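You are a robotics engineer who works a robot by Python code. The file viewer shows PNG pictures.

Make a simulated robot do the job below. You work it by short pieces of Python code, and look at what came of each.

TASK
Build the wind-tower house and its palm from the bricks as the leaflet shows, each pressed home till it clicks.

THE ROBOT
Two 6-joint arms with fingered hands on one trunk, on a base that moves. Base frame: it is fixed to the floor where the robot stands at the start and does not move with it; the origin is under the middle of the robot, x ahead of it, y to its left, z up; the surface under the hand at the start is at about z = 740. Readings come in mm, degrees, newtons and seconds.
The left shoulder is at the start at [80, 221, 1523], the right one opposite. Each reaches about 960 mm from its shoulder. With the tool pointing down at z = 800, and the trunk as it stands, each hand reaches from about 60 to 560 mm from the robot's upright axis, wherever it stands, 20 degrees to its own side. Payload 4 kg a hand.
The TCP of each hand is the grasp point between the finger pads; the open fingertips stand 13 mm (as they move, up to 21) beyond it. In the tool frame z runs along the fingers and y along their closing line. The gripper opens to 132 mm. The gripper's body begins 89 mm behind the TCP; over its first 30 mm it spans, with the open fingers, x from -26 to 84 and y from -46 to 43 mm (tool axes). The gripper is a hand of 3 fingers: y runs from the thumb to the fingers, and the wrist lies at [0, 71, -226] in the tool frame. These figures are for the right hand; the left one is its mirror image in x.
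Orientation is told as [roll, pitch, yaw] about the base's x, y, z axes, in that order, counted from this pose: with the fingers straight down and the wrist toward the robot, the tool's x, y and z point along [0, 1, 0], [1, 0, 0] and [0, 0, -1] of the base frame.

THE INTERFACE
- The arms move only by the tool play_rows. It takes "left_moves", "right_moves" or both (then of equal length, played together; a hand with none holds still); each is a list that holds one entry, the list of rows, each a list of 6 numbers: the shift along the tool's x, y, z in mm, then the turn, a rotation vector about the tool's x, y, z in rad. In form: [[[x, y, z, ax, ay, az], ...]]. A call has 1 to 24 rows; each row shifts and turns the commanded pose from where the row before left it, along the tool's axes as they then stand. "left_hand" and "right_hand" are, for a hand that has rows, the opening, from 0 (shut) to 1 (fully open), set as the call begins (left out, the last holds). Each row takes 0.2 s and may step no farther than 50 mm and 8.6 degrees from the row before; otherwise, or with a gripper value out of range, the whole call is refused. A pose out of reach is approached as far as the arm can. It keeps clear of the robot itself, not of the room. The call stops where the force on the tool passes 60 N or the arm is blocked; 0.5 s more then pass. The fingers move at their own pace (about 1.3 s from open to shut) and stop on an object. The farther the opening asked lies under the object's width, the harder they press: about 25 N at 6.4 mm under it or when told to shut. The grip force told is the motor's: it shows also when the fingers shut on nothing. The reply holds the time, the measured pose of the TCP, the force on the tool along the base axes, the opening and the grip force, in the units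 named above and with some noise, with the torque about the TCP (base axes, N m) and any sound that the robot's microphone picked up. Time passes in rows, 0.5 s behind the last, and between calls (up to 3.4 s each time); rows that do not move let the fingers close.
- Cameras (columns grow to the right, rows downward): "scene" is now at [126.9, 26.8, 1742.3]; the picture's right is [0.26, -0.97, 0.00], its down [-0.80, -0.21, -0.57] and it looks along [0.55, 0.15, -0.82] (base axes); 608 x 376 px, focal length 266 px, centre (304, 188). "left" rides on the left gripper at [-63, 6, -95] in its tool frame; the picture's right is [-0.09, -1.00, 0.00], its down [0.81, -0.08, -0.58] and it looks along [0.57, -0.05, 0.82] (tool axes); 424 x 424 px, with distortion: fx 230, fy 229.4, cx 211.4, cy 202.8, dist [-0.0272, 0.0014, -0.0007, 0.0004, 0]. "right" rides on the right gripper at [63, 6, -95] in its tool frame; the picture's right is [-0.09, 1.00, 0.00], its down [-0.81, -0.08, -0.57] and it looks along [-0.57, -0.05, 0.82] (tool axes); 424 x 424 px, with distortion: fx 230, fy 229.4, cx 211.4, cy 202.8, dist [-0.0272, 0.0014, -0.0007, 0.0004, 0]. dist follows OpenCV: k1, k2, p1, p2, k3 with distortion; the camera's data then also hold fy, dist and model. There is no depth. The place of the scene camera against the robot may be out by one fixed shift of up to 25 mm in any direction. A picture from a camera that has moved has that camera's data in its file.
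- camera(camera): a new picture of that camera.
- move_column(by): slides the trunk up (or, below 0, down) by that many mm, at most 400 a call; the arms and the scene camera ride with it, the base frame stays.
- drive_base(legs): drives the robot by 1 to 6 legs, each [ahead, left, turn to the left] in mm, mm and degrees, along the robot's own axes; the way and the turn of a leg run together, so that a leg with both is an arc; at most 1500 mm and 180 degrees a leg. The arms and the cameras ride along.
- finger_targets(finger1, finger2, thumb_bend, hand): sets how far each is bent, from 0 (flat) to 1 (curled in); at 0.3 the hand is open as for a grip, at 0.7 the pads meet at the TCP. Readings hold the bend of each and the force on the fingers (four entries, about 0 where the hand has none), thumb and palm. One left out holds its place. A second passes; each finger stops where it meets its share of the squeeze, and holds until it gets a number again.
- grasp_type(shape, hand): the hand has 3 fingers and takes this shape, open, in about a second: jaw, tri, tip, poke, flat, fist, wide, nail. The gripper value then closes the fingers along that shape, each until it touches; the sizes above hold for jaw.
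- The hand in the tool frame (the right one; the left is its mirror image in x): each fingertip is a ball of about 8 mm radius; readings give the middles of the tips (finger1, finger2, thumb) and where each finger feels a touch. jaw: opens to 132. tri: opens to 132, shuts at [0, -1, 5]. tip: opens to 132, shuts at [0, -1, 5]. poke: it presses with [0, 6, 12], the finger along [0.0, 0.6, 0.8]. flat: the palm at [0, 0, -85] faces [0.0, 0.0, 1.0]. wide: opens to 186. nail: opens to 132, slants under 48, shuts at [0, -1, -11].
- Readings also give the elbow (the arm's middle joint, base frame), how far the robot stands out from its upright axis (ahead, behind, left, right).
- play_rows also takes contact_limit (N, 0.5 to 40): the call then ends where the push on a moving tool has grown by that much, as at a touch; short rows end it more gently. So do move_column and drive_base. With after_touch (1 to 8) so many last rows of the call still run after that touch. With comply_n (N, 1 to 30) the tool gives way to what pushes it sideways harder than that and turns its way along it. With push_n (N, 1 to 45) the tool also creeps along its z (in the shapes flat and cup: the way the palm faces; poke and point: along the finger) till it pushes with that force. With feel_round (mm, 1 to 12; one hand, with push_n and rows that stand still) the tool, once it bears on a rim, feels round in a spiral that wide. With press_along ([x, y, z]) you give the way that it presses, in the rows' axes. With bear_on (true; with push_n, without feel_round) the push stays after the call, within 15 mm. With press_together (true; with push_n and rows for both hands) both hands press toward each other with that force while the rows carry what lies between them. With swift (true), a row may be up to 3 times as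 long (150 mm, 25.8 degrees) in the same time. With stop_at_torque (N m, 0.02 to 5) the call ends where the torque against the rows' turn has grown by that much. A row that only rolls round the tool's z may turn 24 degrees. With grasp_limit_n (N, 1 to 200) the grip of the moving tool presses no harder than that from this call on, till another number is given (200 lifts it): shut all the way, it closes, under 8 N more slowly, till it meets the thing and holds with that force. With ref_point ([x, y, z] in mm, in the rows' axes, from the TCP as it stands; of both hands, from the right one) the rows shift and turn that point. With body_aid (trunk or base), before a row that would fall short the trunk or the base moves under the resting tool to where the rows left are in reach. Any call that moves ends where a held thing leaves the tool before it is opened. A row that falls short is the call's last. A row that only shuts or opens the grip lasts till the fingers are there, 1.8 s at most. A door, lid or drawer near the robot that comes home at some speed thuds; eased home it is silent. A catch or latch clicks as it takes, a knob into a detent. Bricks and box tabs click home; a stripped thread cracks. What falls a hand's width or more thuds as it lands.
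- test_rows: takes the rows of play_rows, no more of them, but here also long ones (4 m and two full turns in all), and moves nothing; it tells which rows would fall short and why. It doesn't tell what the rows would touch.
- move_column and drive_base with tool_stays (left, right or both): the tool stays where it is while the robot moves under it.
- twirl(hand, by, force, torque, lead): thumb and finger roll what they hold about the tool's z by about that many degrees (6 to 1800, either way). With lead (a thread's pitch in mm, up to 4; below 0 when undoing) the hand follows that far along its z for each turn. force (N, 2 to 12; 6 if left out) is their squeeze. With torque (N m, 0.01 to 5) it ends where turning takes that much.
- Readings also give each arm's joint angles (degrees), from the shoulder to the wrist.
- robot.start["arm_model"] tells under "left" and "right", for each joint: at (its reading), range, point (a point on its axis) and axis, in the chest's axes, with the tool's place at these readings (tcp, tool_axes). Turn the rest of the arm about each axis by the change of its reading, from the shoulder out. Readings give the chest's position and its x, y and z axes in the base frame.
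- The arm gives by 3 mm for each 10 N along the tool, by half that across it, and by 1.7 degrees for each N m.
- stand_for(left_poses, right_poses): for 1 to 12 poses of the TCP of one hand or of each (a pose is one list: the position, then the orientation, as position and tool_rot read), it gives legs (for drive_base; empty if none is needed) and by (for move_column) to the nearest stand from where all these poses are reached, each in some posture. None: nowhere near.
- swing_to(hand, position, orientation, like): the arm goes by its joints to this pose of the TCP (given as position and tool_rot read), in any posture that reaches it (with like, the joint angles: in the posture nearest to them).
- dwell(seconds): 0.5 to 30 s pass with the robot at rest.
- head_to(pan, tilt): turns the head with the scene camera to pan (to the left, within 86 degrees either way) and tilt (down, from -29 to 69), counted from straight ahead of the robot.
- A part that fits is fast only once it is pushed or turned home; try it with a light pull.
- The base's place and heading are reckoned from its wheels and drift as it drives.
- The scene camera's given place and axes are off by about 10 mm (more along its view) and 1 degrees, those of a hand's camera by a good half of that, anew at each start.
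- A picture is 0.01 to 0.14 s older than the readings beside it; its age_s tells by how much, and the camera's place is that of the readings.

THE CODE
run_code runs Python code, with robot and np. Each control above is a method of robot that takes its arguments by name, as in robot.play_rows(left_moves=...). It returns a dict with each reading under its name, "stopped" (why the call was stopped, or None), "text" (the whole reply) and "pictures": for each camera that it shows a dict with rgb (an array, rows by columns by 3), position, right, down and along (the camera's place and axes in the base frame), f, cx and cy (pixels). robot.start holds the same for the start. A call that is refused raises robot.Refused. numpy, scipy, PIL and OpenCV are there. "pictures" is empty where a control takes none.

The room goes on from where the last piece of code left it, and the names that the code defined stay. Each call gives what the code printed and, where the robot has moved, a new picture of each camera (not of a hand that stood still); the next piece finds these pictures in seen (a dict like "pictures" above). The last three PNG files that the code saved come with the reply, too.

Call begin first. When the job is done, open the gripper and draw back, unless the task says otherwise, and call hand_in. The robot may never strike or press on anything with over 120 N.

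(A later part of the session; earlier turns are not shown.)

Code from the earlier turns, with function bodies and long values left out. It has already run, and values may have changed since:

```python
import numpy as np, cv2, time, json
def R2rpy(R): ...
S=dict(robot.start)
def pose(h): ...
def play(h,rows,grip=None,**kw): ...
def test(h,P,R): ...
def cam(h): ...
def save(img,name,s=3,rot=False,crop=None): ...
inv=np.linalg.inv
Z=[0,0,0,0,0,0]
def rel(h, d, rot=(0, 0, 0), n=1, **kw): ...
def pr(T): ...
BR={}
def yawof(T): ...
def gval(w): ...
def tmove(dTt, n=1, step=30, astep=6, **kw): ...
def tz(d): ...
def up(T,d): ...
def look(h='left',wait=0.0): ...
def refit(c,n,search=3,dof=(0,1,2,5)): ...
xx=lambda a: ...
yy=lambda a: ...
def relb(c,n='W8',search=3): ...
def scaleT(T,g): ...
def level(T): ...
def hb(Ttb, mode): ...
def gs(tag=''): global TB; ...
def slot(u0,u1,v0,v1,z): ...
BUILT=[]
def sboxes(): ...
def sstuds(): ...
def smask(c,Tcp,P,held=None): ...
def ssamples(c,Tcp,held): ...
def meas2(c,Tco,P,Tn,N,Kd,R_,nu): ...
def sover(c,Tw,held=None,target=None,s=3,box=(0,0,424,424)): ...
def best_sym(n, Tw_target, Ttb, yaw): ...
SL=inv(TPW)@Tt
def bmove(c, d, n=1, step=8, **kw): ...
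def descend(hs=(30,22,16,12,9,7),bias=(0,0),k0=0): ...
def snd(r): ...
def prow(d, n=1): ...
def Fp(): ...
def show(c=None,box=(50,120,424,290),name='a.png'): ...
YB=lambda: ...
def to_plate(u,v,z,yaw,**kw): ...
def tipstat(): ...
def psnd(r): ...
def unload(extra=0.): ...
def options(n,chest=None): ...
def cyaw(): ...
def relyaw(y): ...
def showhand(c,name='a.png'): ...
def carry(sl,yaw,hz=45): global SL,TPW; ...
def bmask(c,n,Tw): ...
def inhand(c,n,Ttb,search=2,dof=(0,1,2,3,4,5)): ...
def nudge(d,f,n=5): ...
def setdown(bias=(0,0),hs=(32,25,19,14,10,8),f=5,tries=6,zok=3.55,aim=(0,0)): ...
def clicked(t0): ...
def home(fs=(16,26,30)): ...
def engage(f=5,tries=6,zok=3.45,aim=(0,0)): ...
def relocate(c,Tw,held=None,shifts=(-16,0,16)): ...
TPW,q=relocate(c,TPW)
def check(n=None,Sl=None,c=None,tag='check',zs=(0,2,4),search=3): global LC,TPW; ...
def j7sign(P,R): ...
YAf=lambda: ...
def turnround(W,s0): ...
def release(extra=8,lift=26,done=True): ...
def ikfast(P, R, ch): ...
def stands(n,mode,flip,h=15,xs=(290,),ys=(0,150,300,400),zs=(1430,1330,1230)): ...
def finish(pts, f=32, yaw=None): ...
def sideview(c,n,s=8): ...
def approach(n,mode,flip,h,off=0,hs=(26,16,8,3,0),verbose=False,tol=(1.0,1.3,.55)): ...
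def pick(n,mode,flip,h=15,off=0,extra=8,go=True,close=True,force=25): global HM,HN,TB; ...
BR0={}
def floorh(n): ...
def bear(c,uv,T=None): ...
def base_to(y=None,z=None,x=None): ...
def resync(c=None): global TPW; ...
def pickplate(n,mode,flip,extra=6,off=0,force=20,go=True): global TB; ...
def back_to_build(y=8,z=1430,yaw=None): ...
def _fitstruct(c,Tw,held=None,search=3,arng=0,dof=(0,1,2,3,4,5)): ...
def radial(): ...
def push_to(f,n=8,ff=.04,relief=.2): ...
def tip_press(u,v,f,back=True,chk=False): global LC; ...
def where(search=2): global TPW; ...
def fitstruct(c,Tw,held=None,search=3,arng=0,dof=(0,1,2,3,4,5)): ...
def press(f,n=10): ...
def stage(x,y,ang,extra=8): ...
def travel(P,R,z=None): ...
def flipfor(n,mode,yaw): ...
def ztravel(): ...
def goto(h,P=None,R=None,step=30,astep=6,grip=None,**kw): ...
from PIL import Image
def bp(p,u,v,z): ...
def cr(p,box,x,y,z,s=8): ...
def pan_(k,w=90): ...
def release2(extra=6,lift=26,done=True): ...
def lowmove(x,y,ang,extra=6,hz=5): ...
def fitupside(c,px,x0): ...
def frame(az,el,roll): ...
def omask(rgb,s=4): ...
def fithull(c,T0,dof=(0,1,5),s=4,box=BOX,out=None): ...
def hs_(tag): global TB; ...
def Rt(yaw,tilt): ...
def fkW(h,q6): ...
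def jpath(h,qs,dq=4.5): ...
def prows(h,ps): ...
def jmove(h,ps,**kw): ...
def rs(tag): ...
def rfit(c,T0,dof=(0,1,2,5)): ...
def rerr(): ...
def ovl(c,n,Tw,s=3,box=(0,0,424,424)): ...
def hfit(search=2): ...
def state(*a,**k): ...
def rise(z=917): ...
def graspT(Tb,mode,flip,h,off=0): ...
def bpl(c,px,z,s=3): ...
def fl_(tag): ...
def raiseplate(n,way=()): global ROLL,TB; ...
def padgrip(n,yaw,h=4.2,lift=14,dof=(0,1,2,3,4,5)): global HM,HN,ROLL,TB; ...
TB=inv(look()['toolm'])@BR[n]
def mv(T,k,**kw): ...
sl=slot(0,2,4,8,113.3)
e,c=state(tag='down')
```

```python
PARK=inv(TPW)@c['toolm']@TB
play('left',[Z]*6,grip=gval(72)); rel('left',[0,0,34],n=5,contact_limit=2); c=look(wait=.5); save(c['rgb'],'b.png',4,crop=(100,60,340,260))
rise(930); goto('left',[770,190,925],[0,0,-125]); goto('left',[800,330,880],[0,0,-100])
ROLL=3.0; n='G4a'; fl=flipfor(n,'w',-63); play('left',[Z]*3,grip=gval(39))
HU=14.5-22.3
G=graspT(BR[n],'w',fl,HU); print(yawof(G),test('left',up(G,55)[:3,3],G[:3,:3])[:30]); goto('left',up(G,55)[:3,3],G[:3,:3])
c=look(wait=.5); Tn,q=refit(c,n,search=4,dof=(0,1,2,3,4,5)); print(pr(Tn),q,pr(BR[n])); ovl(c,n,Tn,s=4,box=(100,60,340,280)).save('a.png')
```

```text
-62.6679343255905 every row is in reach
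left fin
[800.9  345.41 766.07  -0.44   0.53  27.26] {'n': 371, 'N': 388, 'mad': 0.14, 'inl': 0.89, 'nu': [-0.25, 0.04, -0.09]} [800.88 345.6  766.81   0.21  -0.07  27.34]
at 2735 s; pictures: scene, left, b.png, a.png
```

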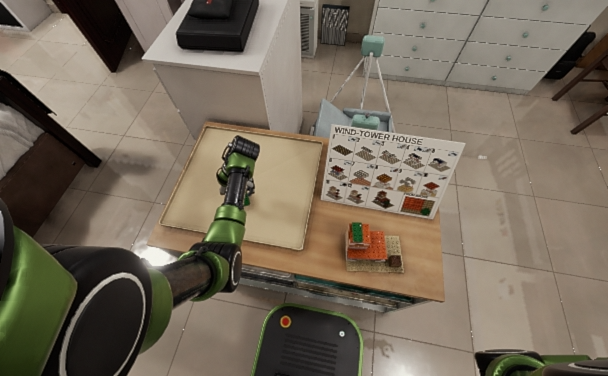

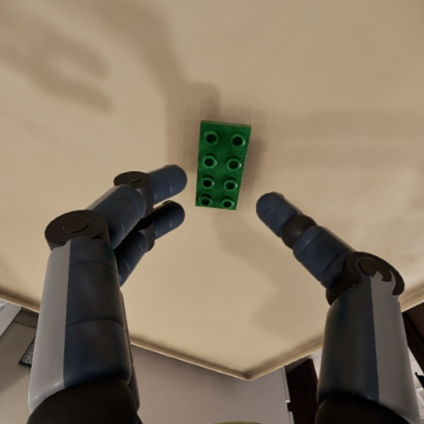

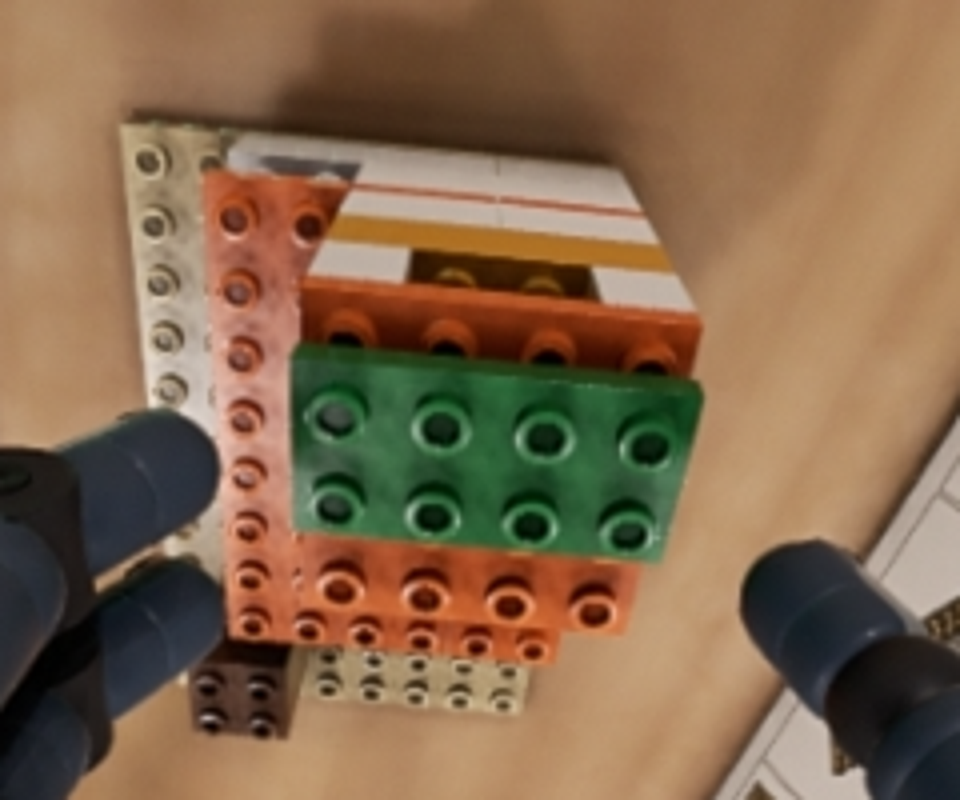

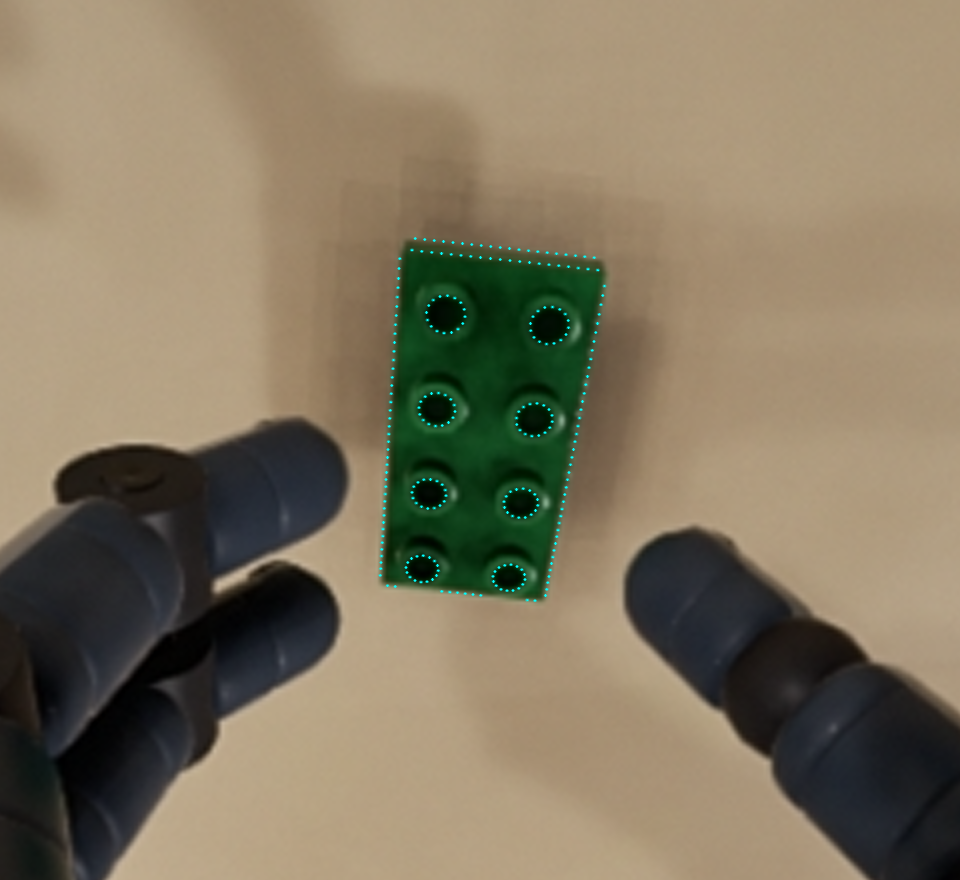

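```python
BR[n]=level(Tn); BR.pop('N2c',None); play('left',[Z]*2,grip=gval(42))
okA=approach(n,'w',fl,HU,hs=(38,26,16,8,3,0),tol=(1.0,1.3,.8)); print(okA)
if okA:
    HN=n; HM='w'; c=look(); TB=inv(c['toolm'])@BR[n]; print(hb(TB,''))
    play('left',[Z]*10,grip=gval(8),grasp_limit_n=8); gs('  shut'); play('left',[Z]*6,grip=gval(4),grasp_limit_n=25); gs('  firm')
    tmove(tz(-10),step=4); c=gs('  lifted'); BR0[n]=BR.pop(n); showhand(c)
```

```text
at grasp [ 0.03  0.98  0.01  0.28  0.11 -0.22] 0.81
True
[ 0.03  1.4  -3.37  3.28  0.11 -0.22]
  shut [-0.61  0.59 -4.37  2.74  0.6  -1.48] 0.79 w 28.2 gf 8.0 ff [3.3, 4.1, 0.0, 0.1, 7.4, 0.0] [ 21.2   5.3  20.2   4.9 -23.5   4.3] touch [[-11.9, 16.7, 4.2], [11.0, 14.8, 4.7], [0.3, -16.3, 4.0]] F [0.1, 1.2, -0.1]
  firm [-0.62  1.64 -5.03  4.53  0.47 -1.27] 0.82 w 28.7 gf 24.9 ff [11.8, 12.2, 0.1, 0.0, 23.9, 0.1] [ 21.2   5.3  20.2   4.9 -21.5   3.1] touch [[-12.1, 17.0, 4.7], [11.2, 16.0, 5.2], [0.0, -14.9, 2.8]] F [0.6, 0.3, 0.8]
  lifted [-0.5   1.63 -4.92  4.52  0.56 -1.26] 0.82 w 28.7 gf 24.9 ff [11.9, 12.3, 0.0, 0.1, 23.9, 0.0] [ 21.2   5.3  20.2   4.9 -21.5   3.1] touch [[-11.6, 17.8, 5.3], [10.5, 15.7, 4.7], [-0.2, -15.6, 3.4]] F [0.3, 0.2, 0.6]
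at 2750 s; pictures: scene, left, a.png
```

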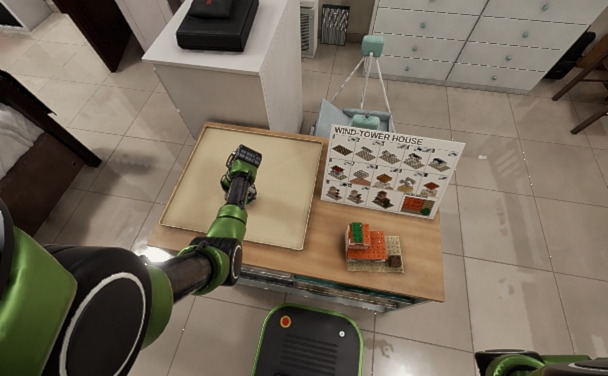

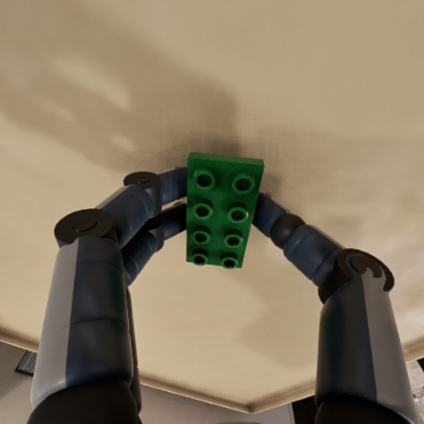

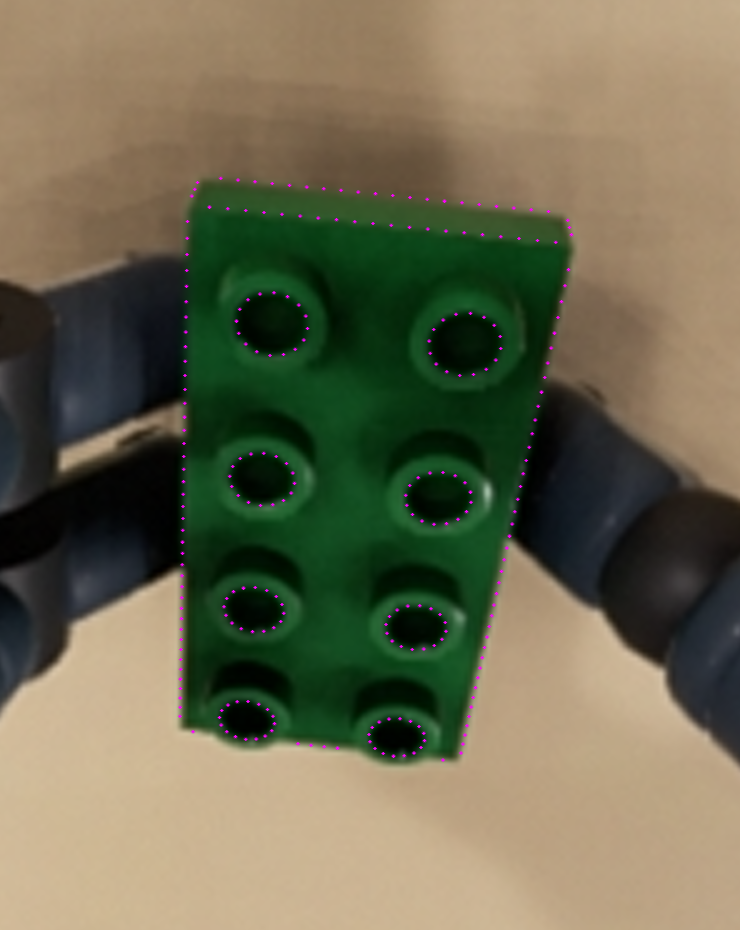

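```python
P,R=pose('left'); goto('left',[P[0],P[1],800],R,step=12); goto('left',[790,310,860],[0,0,-115],step=15); base_to(z=1425); gs()
c=carry(slot(8,12,1,3,60.7),YAf(),hz=48)
Image.fromarray(sover(c,TPW,(HN,TB),(HN,SL),box=(60,0,424,320))).save('a.png')
```

```text
base [287.6, 9.4, 0.2] [287.8, 7.8, 1427.8] hand [789.8, 311.4, 859.8] [3.0, 2.0, 0.0, 100.0, -35.0, -82.0, -119.0] elbow [418.1, 231.0, 1053.4]
 [-0.62  1.03 -4.96  3.81  0.41 -1.14] 0.77 w 28.0 gf 25.1 ff [11.8, 11.8, 0.0, 0.1, 23.5, 0.0] [ 20.    5.1  20.2   4.9 -21.5   3.1] touch [[-12.0, 16.4, 4.6], [10.5, 15.7, 5.5], [-0.1, -16.2, 4.1]] F [1.2, 0.3, -0.9]
left P [668.2, -217.2, 848.5] rot [-0.4, -3.9, -172.2] F [0.4, -0.3, -0.2] w 28.0 gf 24.7 q [-61, 22, 0, 72, -34, -81, -109] stop None
  over [-0.26  0.65 -4.76  3.32  0.08 -0.93] 0.81 w 28.0 gf 24.7 ff [12.3, 11.5, 0.0, 0.0, 23.9, 0.0] [ 20.    5.1  20.2   4.9 -21.5   3.1] touch [[-11.3, 15.8, 3.9], [11.4, 14.9, 4.8], [-0.1, -16.7, 4.2]] F [0.4, -0.3, -0.2]
  plate [612.44 -66.08 746.58  -0.13   0.1  -81.23] {'studs': 45, 'mad': 0.19, 'inl': 0.92} moved [-0.4  0.2  0.9 -0.2  0.1  0.1]
at 2762 s; pictures: scene, right, left, a.png
```

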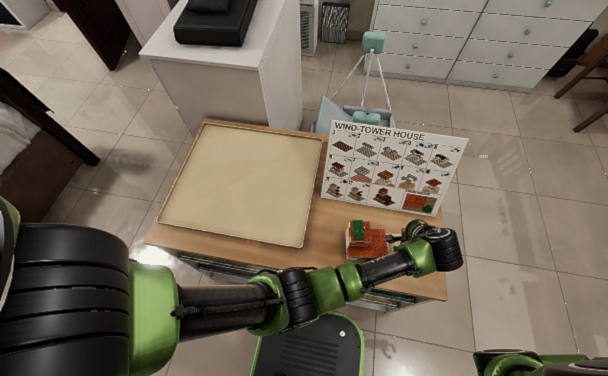

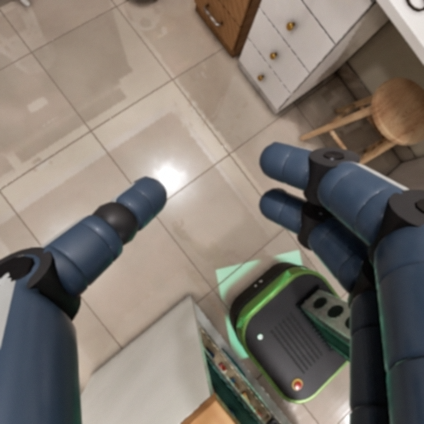

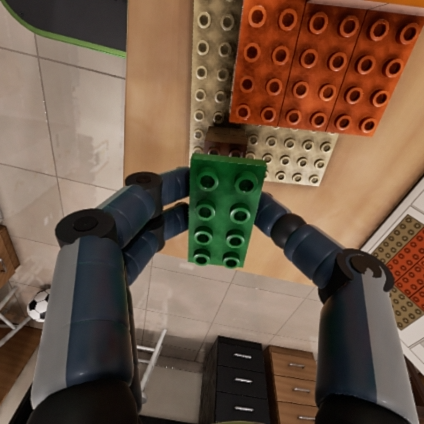

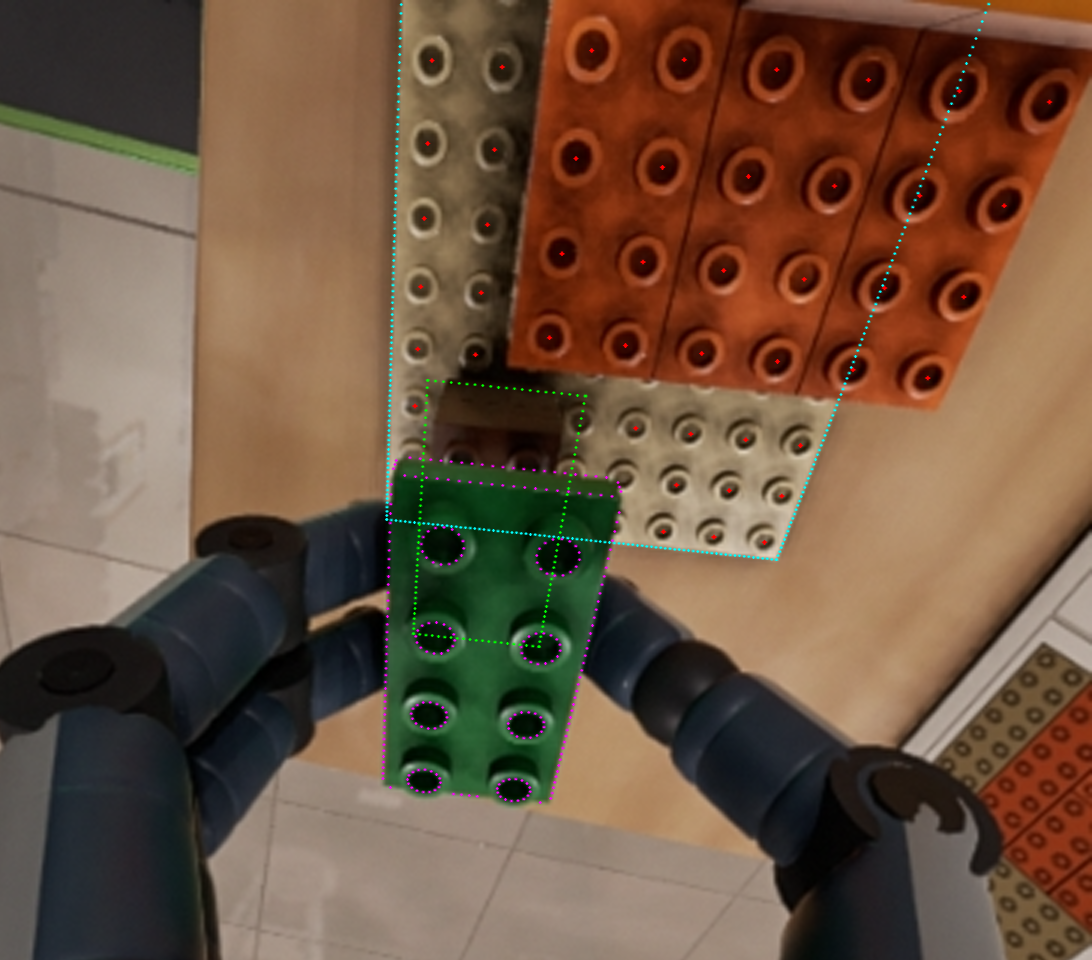

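```python
okk=setdown(bias=(0.3,0),hs=(34,24,17,13,10,8),aim=(0.4,0),f=4,zok=3.3); print(okk); show(box=(120,90,340,290),name='b.png')
sc_=cam('scene'); save(sc_['rgb'],'a.png',10,crop=(340,215,440,290))
```

```text
None err [-2.04  0.12 46.39 -0.35  0.23 -0.06] hand [-0.25  0.65 -4.75  3.34  0.08 -0.93] 0.8 45 0.91 Fp [ 0.3  0.3 -0.1]
  34 err [ 1.33  0.46 34.77 -0.36  0.17 -0.06] hand [-0.13  0.63 -4.62  3.36  0.14 -0.92] 0.81 42 0.89 Fp [-0.1 -0.3  0.1]
  24 err [ 0.07  0.52 24.74  0.05 -0.24 -0.04] hand [-0.22  0.65 -4.72  3.27  0.1  -0.94] 0.81 40 0.87 Fp [ 0.2 -0.1 -0. ]
  17 err [ 0.22 -0.01 17.48  0.1  -0.31 -0.04] hand [-0.12  0.63 -4.62  3.32  0.13 -0.93] 0.79 36 0.84 Fp [-0.1 -0.  -0.3]
  13 err [ 0.01 -0.64 13.27  0.01  0.32 -0.04] hand [-0.15  0.63 -4.65  3.29  0.13 -0.93] 0.82 38 0.83 Fp [-0.1  0.  -0.3]
  10 err [ 1.21 -0.31  9.3  -0.43  0.58 -0.19] hand [ 0.02  0.15 -4.66  2.92 -0.55 -0.79] 0.8 35 0.82 Fp [-0.2 -0.1  0.2]
  end 8 err [ 1.33 -0.15  7.66 -1.05  0.93 -0.23] hand [ 0.02 -0.04 -4.75  2.29 -0.91 -0.76] 0.79 34 0.83 Fp [-0.2  0.1 -0.5]
  low err [ 0.66  0.25  5.83 -0.35  0.23 -0.16] hand [-0.04  0.01 -4.73  2.55 -0.65 -0.83] 0.77 34 0.81 Fp [-0.1 -0.2 -0.5]
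  touch err [ 0.63 -0.08  3.22 -0.2   0.69 -0.04] hand [-0.03  0.05 -5.    2.63 -1.1  -0.91] 0.79 32 0.81 Fp [-0.9 -0.1  4.2]
True
at 2773 s; pictures: scene, left, b.png, a.png
```

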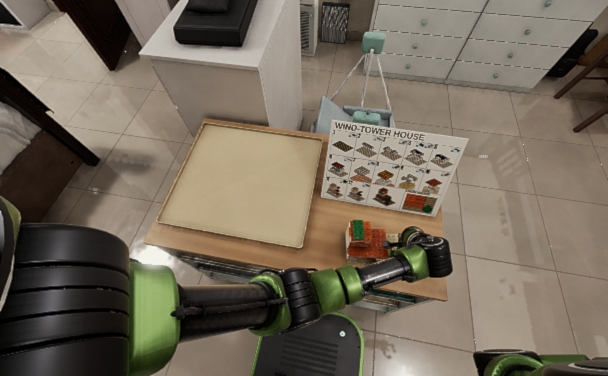

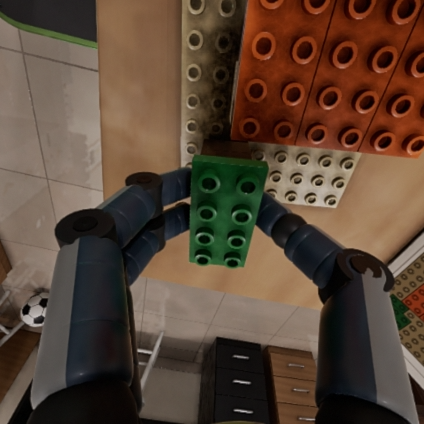

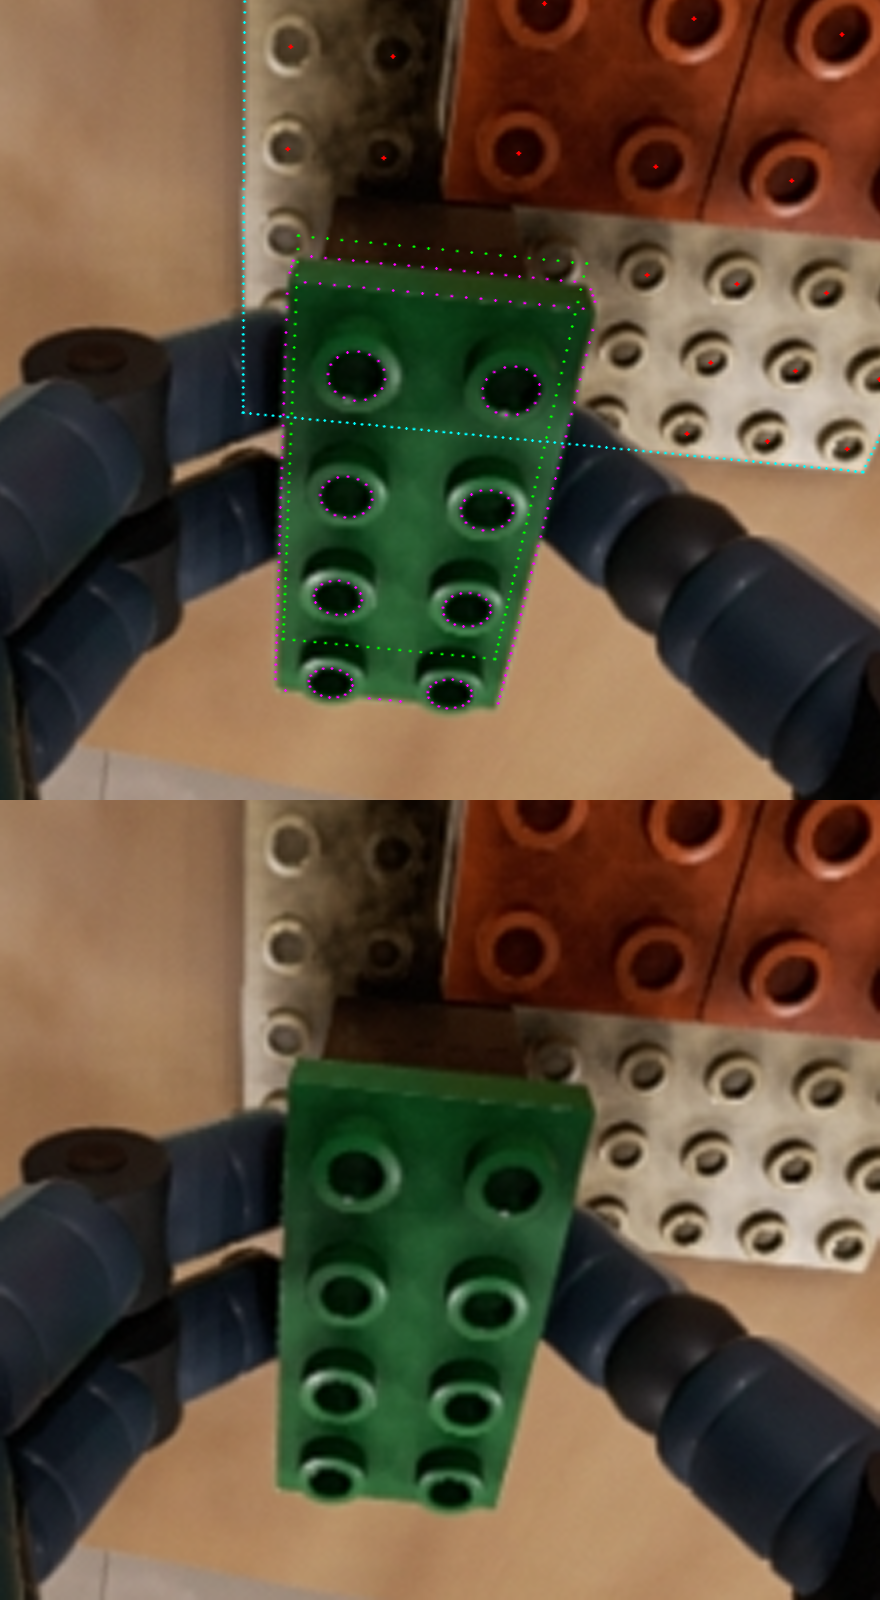

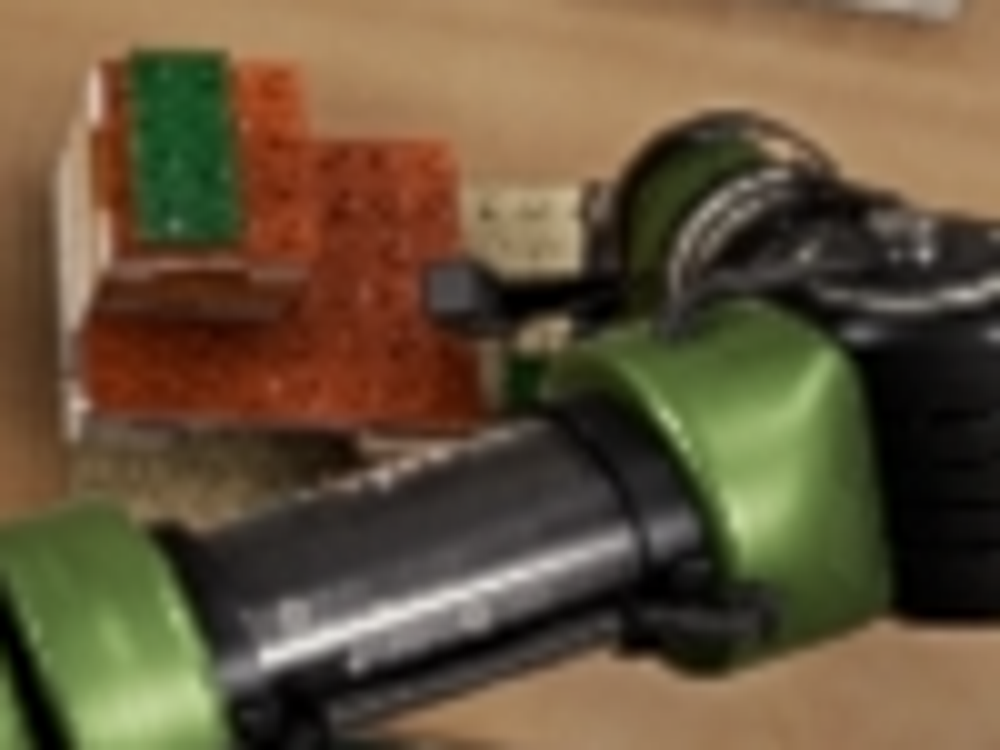

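```python
ok=home(fs=(9,14,18)); print(ok)
```

```text
9N err [ 0.64 -0.1   2.93 -0.3   0.78 -0.04] hand [-0.03  0.12 -5.3   2.5  -1.24 -0.92] 0.78 32 0.8 Fp [-0.7 -0.3  8.7]
  >> 2778.3 heard: click
  14N err [ 0.34 -0.21  0.06  0.14  0.13  0.06] hand [-0.22  0.19 -5.99  2.57 -0.74 -1.04] 0.78 32 0.78 Fp [-2.6 -0.6 15.2]
True
at 2779 s; pictures: scene, left
```

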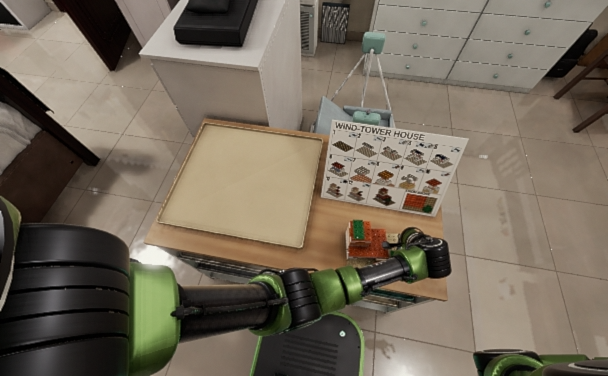

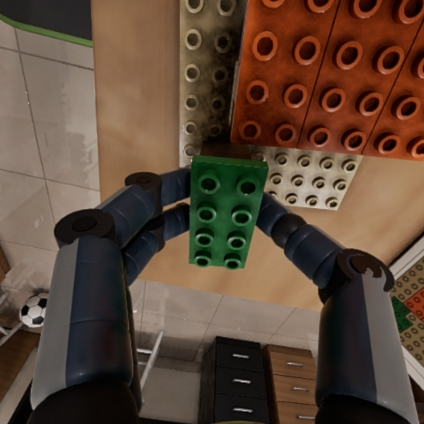

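```python
play('left',[Z]*8,push_n=1); play('left',[Z]*5,grip=gval(46)); print(S['left_finger forces'],Fp())
r=rel('left',[0,0,42],n=8,contact_limit=2); print(r['stopped'])
BUILT.append(('N2c',slot(9,11,1,3,38.4))); SL=SL@tz(-3.1)
e,c=check(zs=(3,2)); print(pr(SL))
ok=finish([(160,32),(160,36),(160,29)],f=17); print(ok)
play('left',[Z]*6,grip=gval(50)); e,c=check(zs=(0,1,2)); show(box=(120,90,340,290))
if ok: BUILT.append((HN,SL.copy()))
```

```text
[0.0, 0.1, 0.0, 0.0, 0.0, 0.1] [-0.   0.2 -0.1]
None
check G4a [0.29 0.05 2.96 0.02 0.   0.04] 0.95 388 45 0.88
[160.   32.   57.6   0.    0.   -0. ]
  >> 2798.4 heard: click
press 160 32 [[0.2, 0.5, 7.1], [-0.3, -0.1, 16.5]] [0.0, 0.1] 0.1 tcp [160.   32.3  78.9]
True
check G4a [ 0.3   0.09 -0.5  -0.08 -0.42  0.11] 0.93 386 46 0.89
at 2803 s; pictures: scene, left, a.png
```

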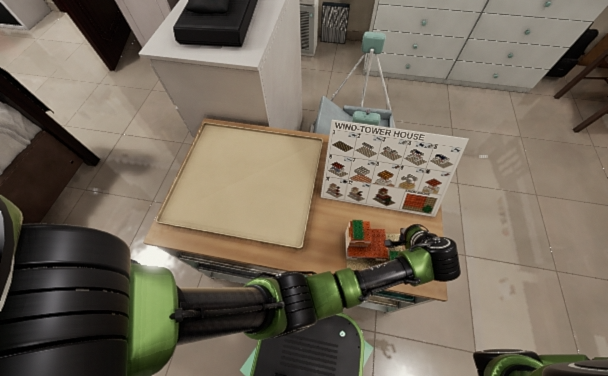

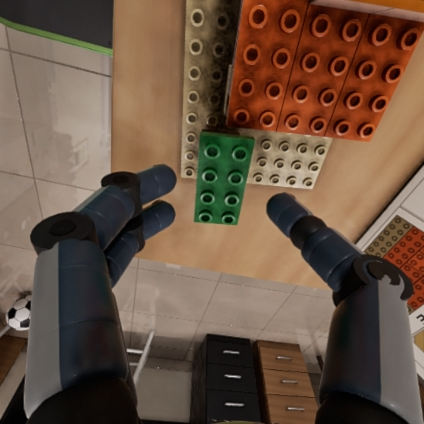

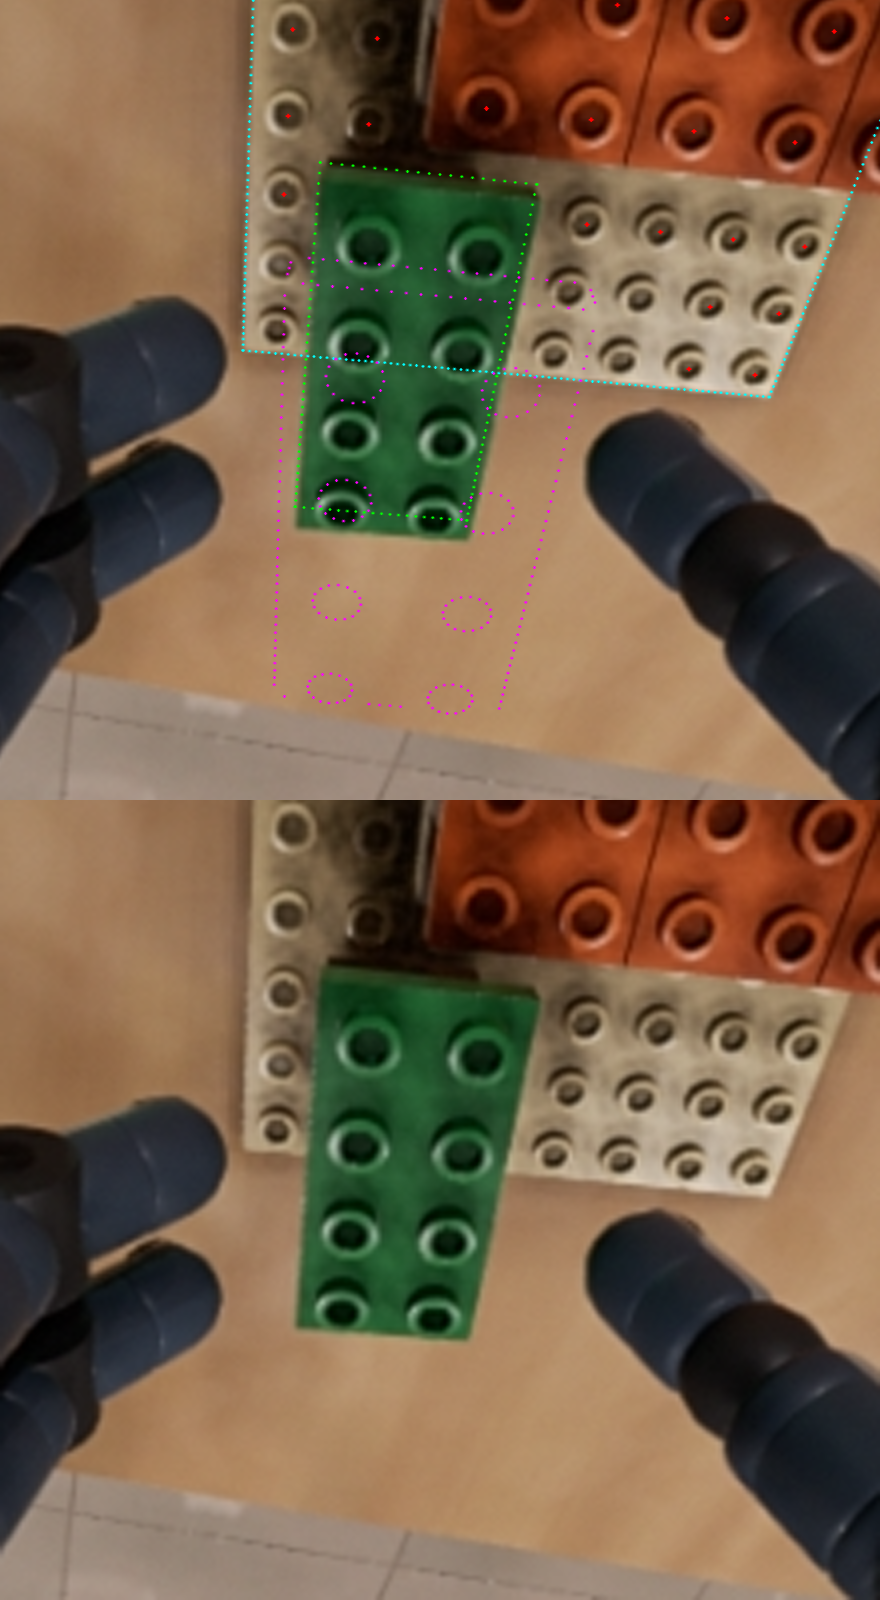

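```python
rise(912); base_to(z=1450); play('left',[Z]*3,grip=gval(72))
BR['G4b']=level(TPW@PARK); ROLL=1.0; fl=flipfor('G4b','e',YAf()); G=graspT(BR['G4b'],'e',fl,4)
print(test('left',up(G,46)[:3,3],G[:3,:3])[:30]); goto('left',up(G,46)[:3,3],G[:3,:3],step=15)
c=look(wait=.5); Tn,q=refit(c,'G4b',search=5); print(pr(Tn),q,pr(BR['G4b'])); ovl(c,'G4b',Tn,s=4,box=(100,60,340,280)).save('b.png')
if q['inl']>.75 and np.linalg.norm(Tn[:3,3]-BR['G4b'][:3,3])<7:
    BR['G4b']=Tn
    for k in range(3):
        try: c=padgrip('G4b',YAf(),h=4.0); showhand(c); break
        except RuntimeError as ex:
            print(ex)
            if 'no good' not in str(ex): break
```

```text
base [287.6, 9.4, 0.2] [286.4, 4.2, 1450.0] hand [669.5, -216.3, 911.2] [-63.0, 20.0, 0.0, 80.0, -38.0, -87.0, -111.0] elbow [441.7, 77.5, 1112.1]
every row is in reach
left fin
[710.69 -74.46 858.11   0.     0.     8.72] {'n': 405, 'N': 413, 'mad': 0.17, 'inl': 0.9, 'nu': [-0.21, 0.01, -0.15]} [711.06 -75.08 858.69   0.     0.     9.08]
   [-0.96 -1.29 45.28  0.16  0.29  0.14] 0.91 z 858.0
   [ 0.26 -0.73 14.84  0.43 -0.04 -0.03] 0.86 z 858.8
   [ 0.93  1.62  5.99 -0.07  0.01  0.08] 0.87 z 858.2
   [ 0.35 -0.01 -1.35 -0.06  0.08  0.08] 0.85 z 858.5
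   [-0.84  0.3   0.3   0.05  0.04  0.02] 0.84 z 858.2
  shut [-0.59 -0.07  8.2   1.71  0.74  0.67] 0.82 w 59.6 gf 7.5 ff [3.7, 3.3, 0.0, 0.0, 7.0, 0.0] [ 37.7   5.   38.2   5.7 -39.    4.5] touch [[-11.2, 32.2, 5.0], [12.8, 31.8, 5.5], [0.8, -31.6, 3.4]] F [0.3, 0.0, -0.1]
  firm [-0.56  0.06  8.2   1.72  0.33  0.54] 0.82 w 58.3 gf 15.9 ff [7.8, 8.1, 0.0, 0.0, 15.8, 0.0] [ 36.3   5.   36.6   5.  -38.4   3.9] touch [[-10.4, 31.7, 4.8], [12.5, 32.6, 4.7], [0.4, -31.8, 3.6]] F [-0.6, -0.5, 0.3]
None
  lifted [-0.67  0.07  8.12  1.71  0.02  0.54] 0.8 w 58.3 gf 15.9 ff [7.8, 7.9, 0.0, 0.0, 15.8, 0.0] [ 36.3   5.   36.6   5.  -38.4   3.9] touch [[-11.6, 32.0, 5.1], [11.6, 32.6, 5.0], [0.3, -32.1, 4.0]] F [-0.4, -0.4, -1.4]
at 2824 s; pictures: scene, right, left, b.png, a.png
```

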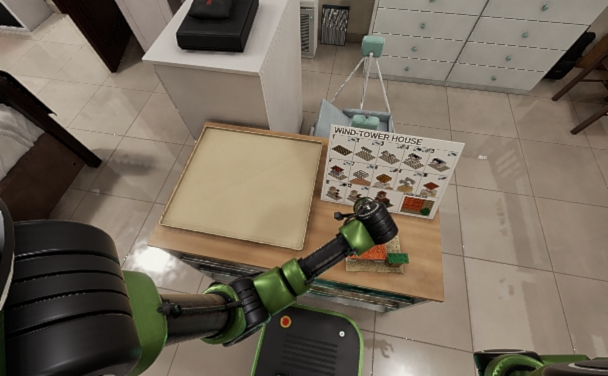

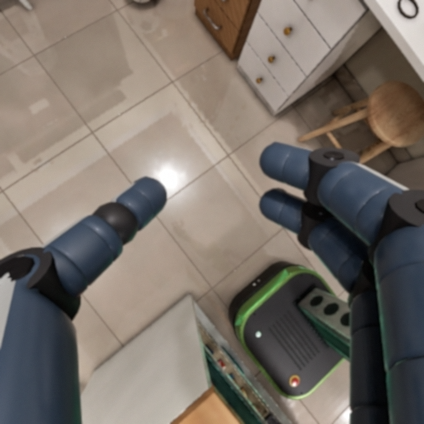

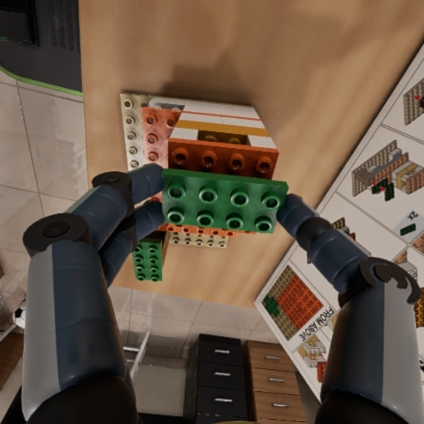

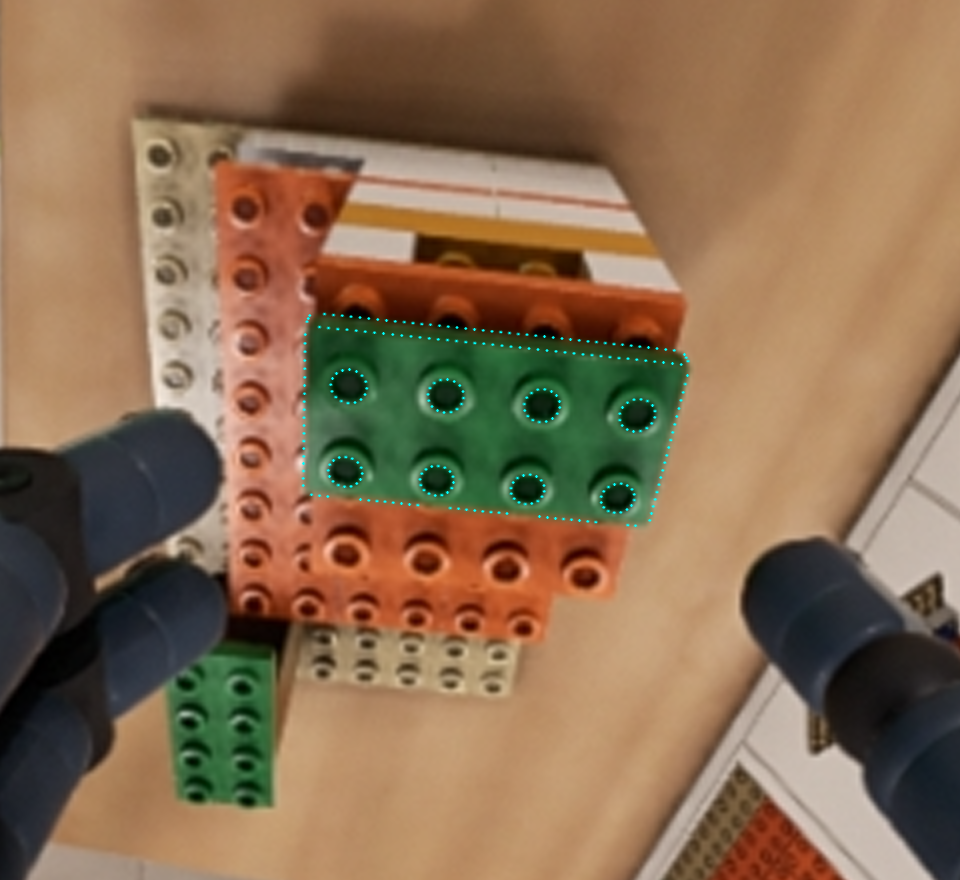

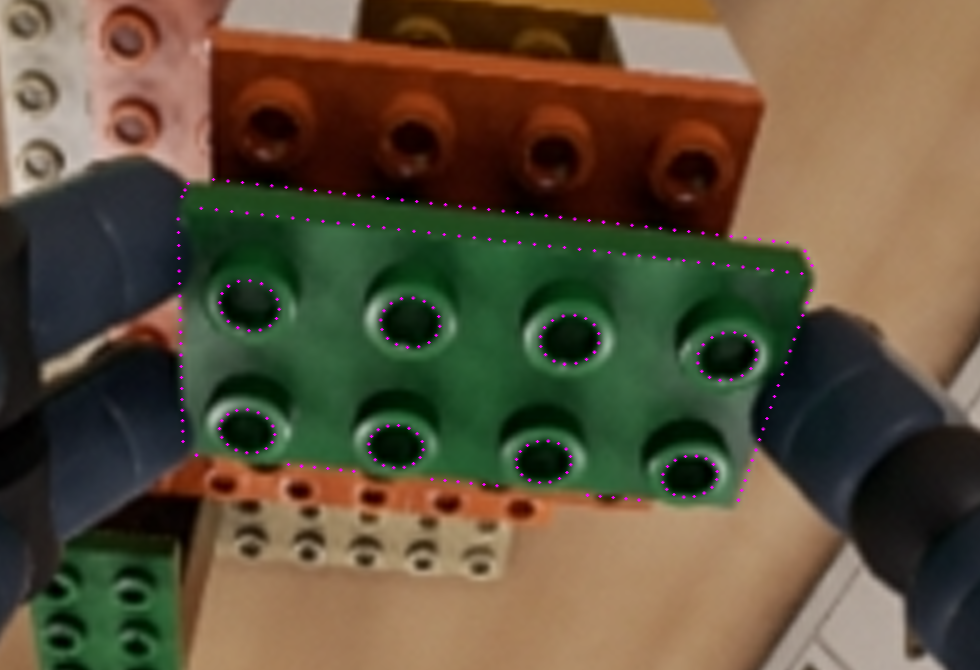

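```python
r=robot.camera(camera='scene')
im=r['pictures']['scene']['rgb']
from PIL import Image
Image.fromarray(cv2.resize(im,None,fx=2.5,fy=2.5,interpolation=cv2.INTER_CUBIC)).save('s0.png')
r=robot.camera(camera='left')
im=r['pictures']['left']['rgb']
Image.fromarray(cv2.resize(im,None,fx=2.5,fy=2.5,interpolation=cv2.INTER_CUBIC)).save('s1.png')
print(r['text'][:1500])
import os
print([f for f in os.listdir('.') if f.endswith('png')][:100])
```

```text
taken
['s0.png', 'a.png', 'c.png', 'sc.png', 's1.png', 'sc2.png', 'b.png']
at 2824 s; pictures: s0.png, s1.png
```

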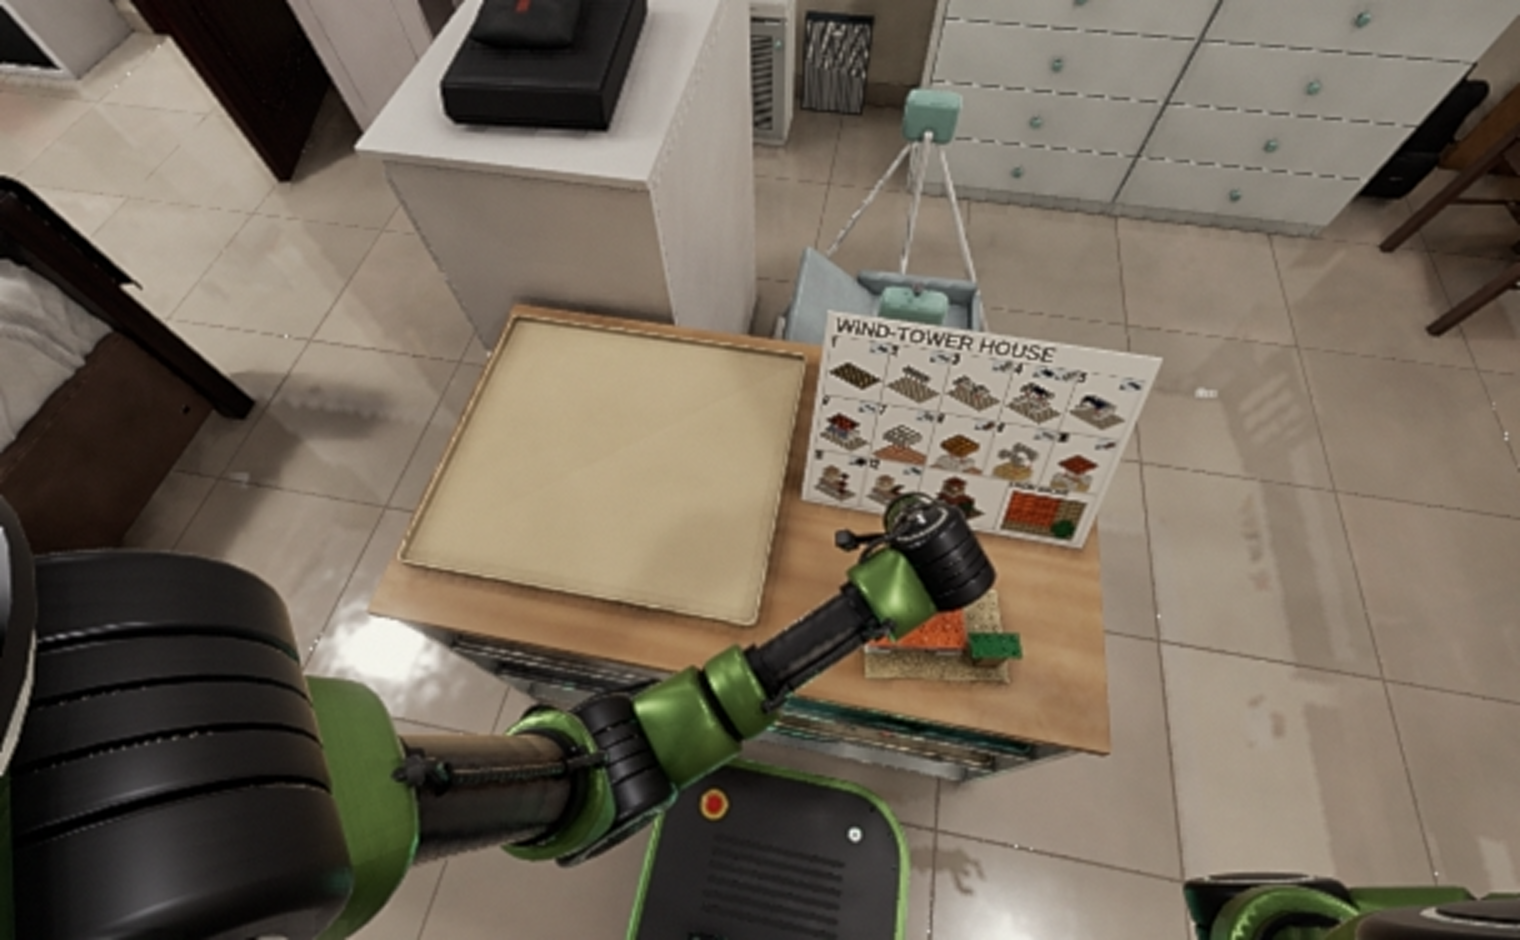

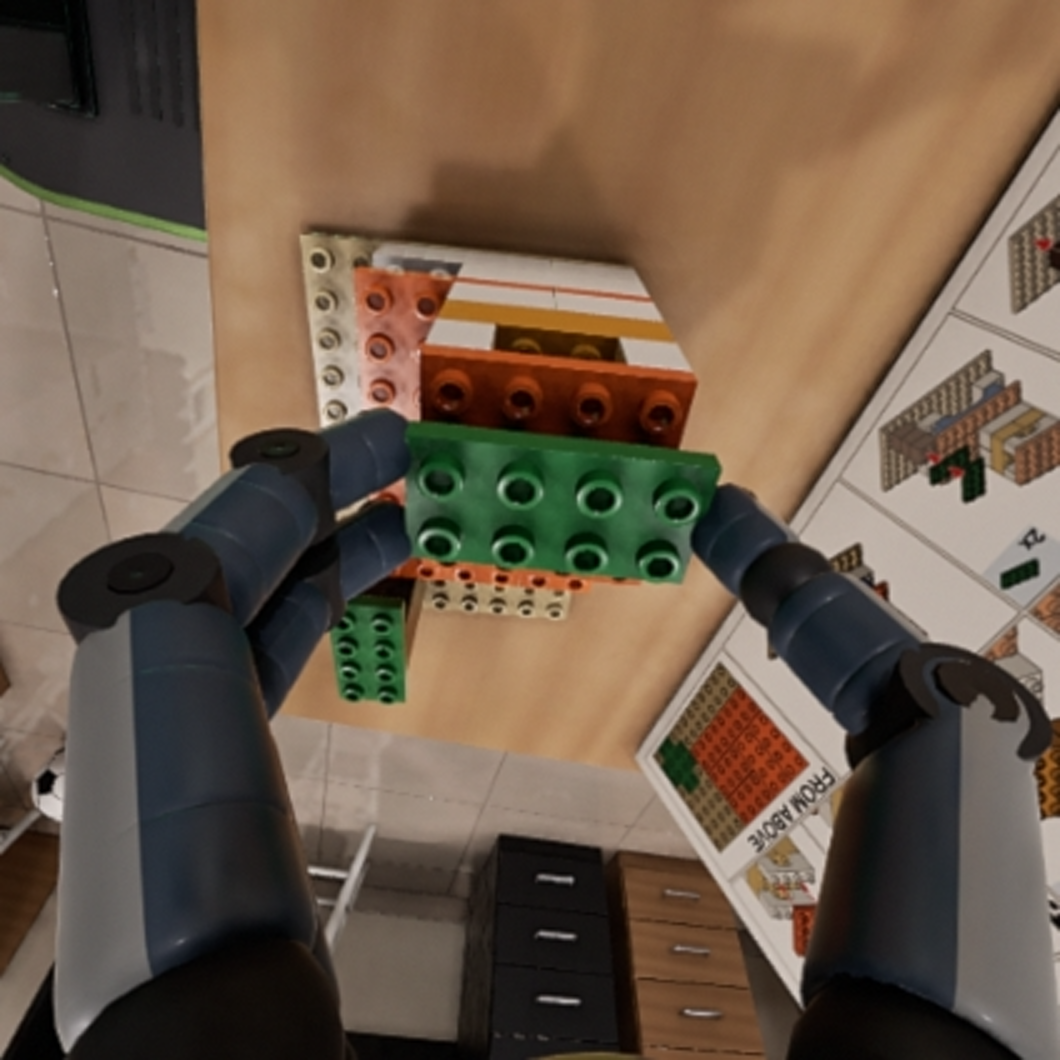

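```python
Tt=best_sym(HN,level(TPW)@slot(9,11,0,4,64),TB,YAf()); G=Tt@inv(TB)
print(G.round(2), R2rpy(G[:3,:3]))
print(test('left',G[:3,3],G[:3,:3]))
print(test('left',G[:3,3]+[0,0,100],G[:3,:3]))
print(ztravel())
```

```text
[[   0.16   -0.99   -0.03  668.82]
 [  -0.99   -0.16   -0.   -220.01]
 [  -0.      0.03   -1.    817.92]
 [   0.      0.      0.      1.  ]] [  -0.024   -1.706 -170.773]
every row is in reach
left fingertips at the last pose, as now bent (base frame): [[629.0, -214.0, 815.0], [632.0, -238.0, 815.0], [704.0, -214.0, 813.0]]
every row is in reach
left fingertips at the last pose, as now bent (base frame): [[629.0, -214.0, 915.0], [633.0, -238.0, 915.0], [705.0, -214.0, 913.0]]
917.0
at 2824 s; pictures: scene
```

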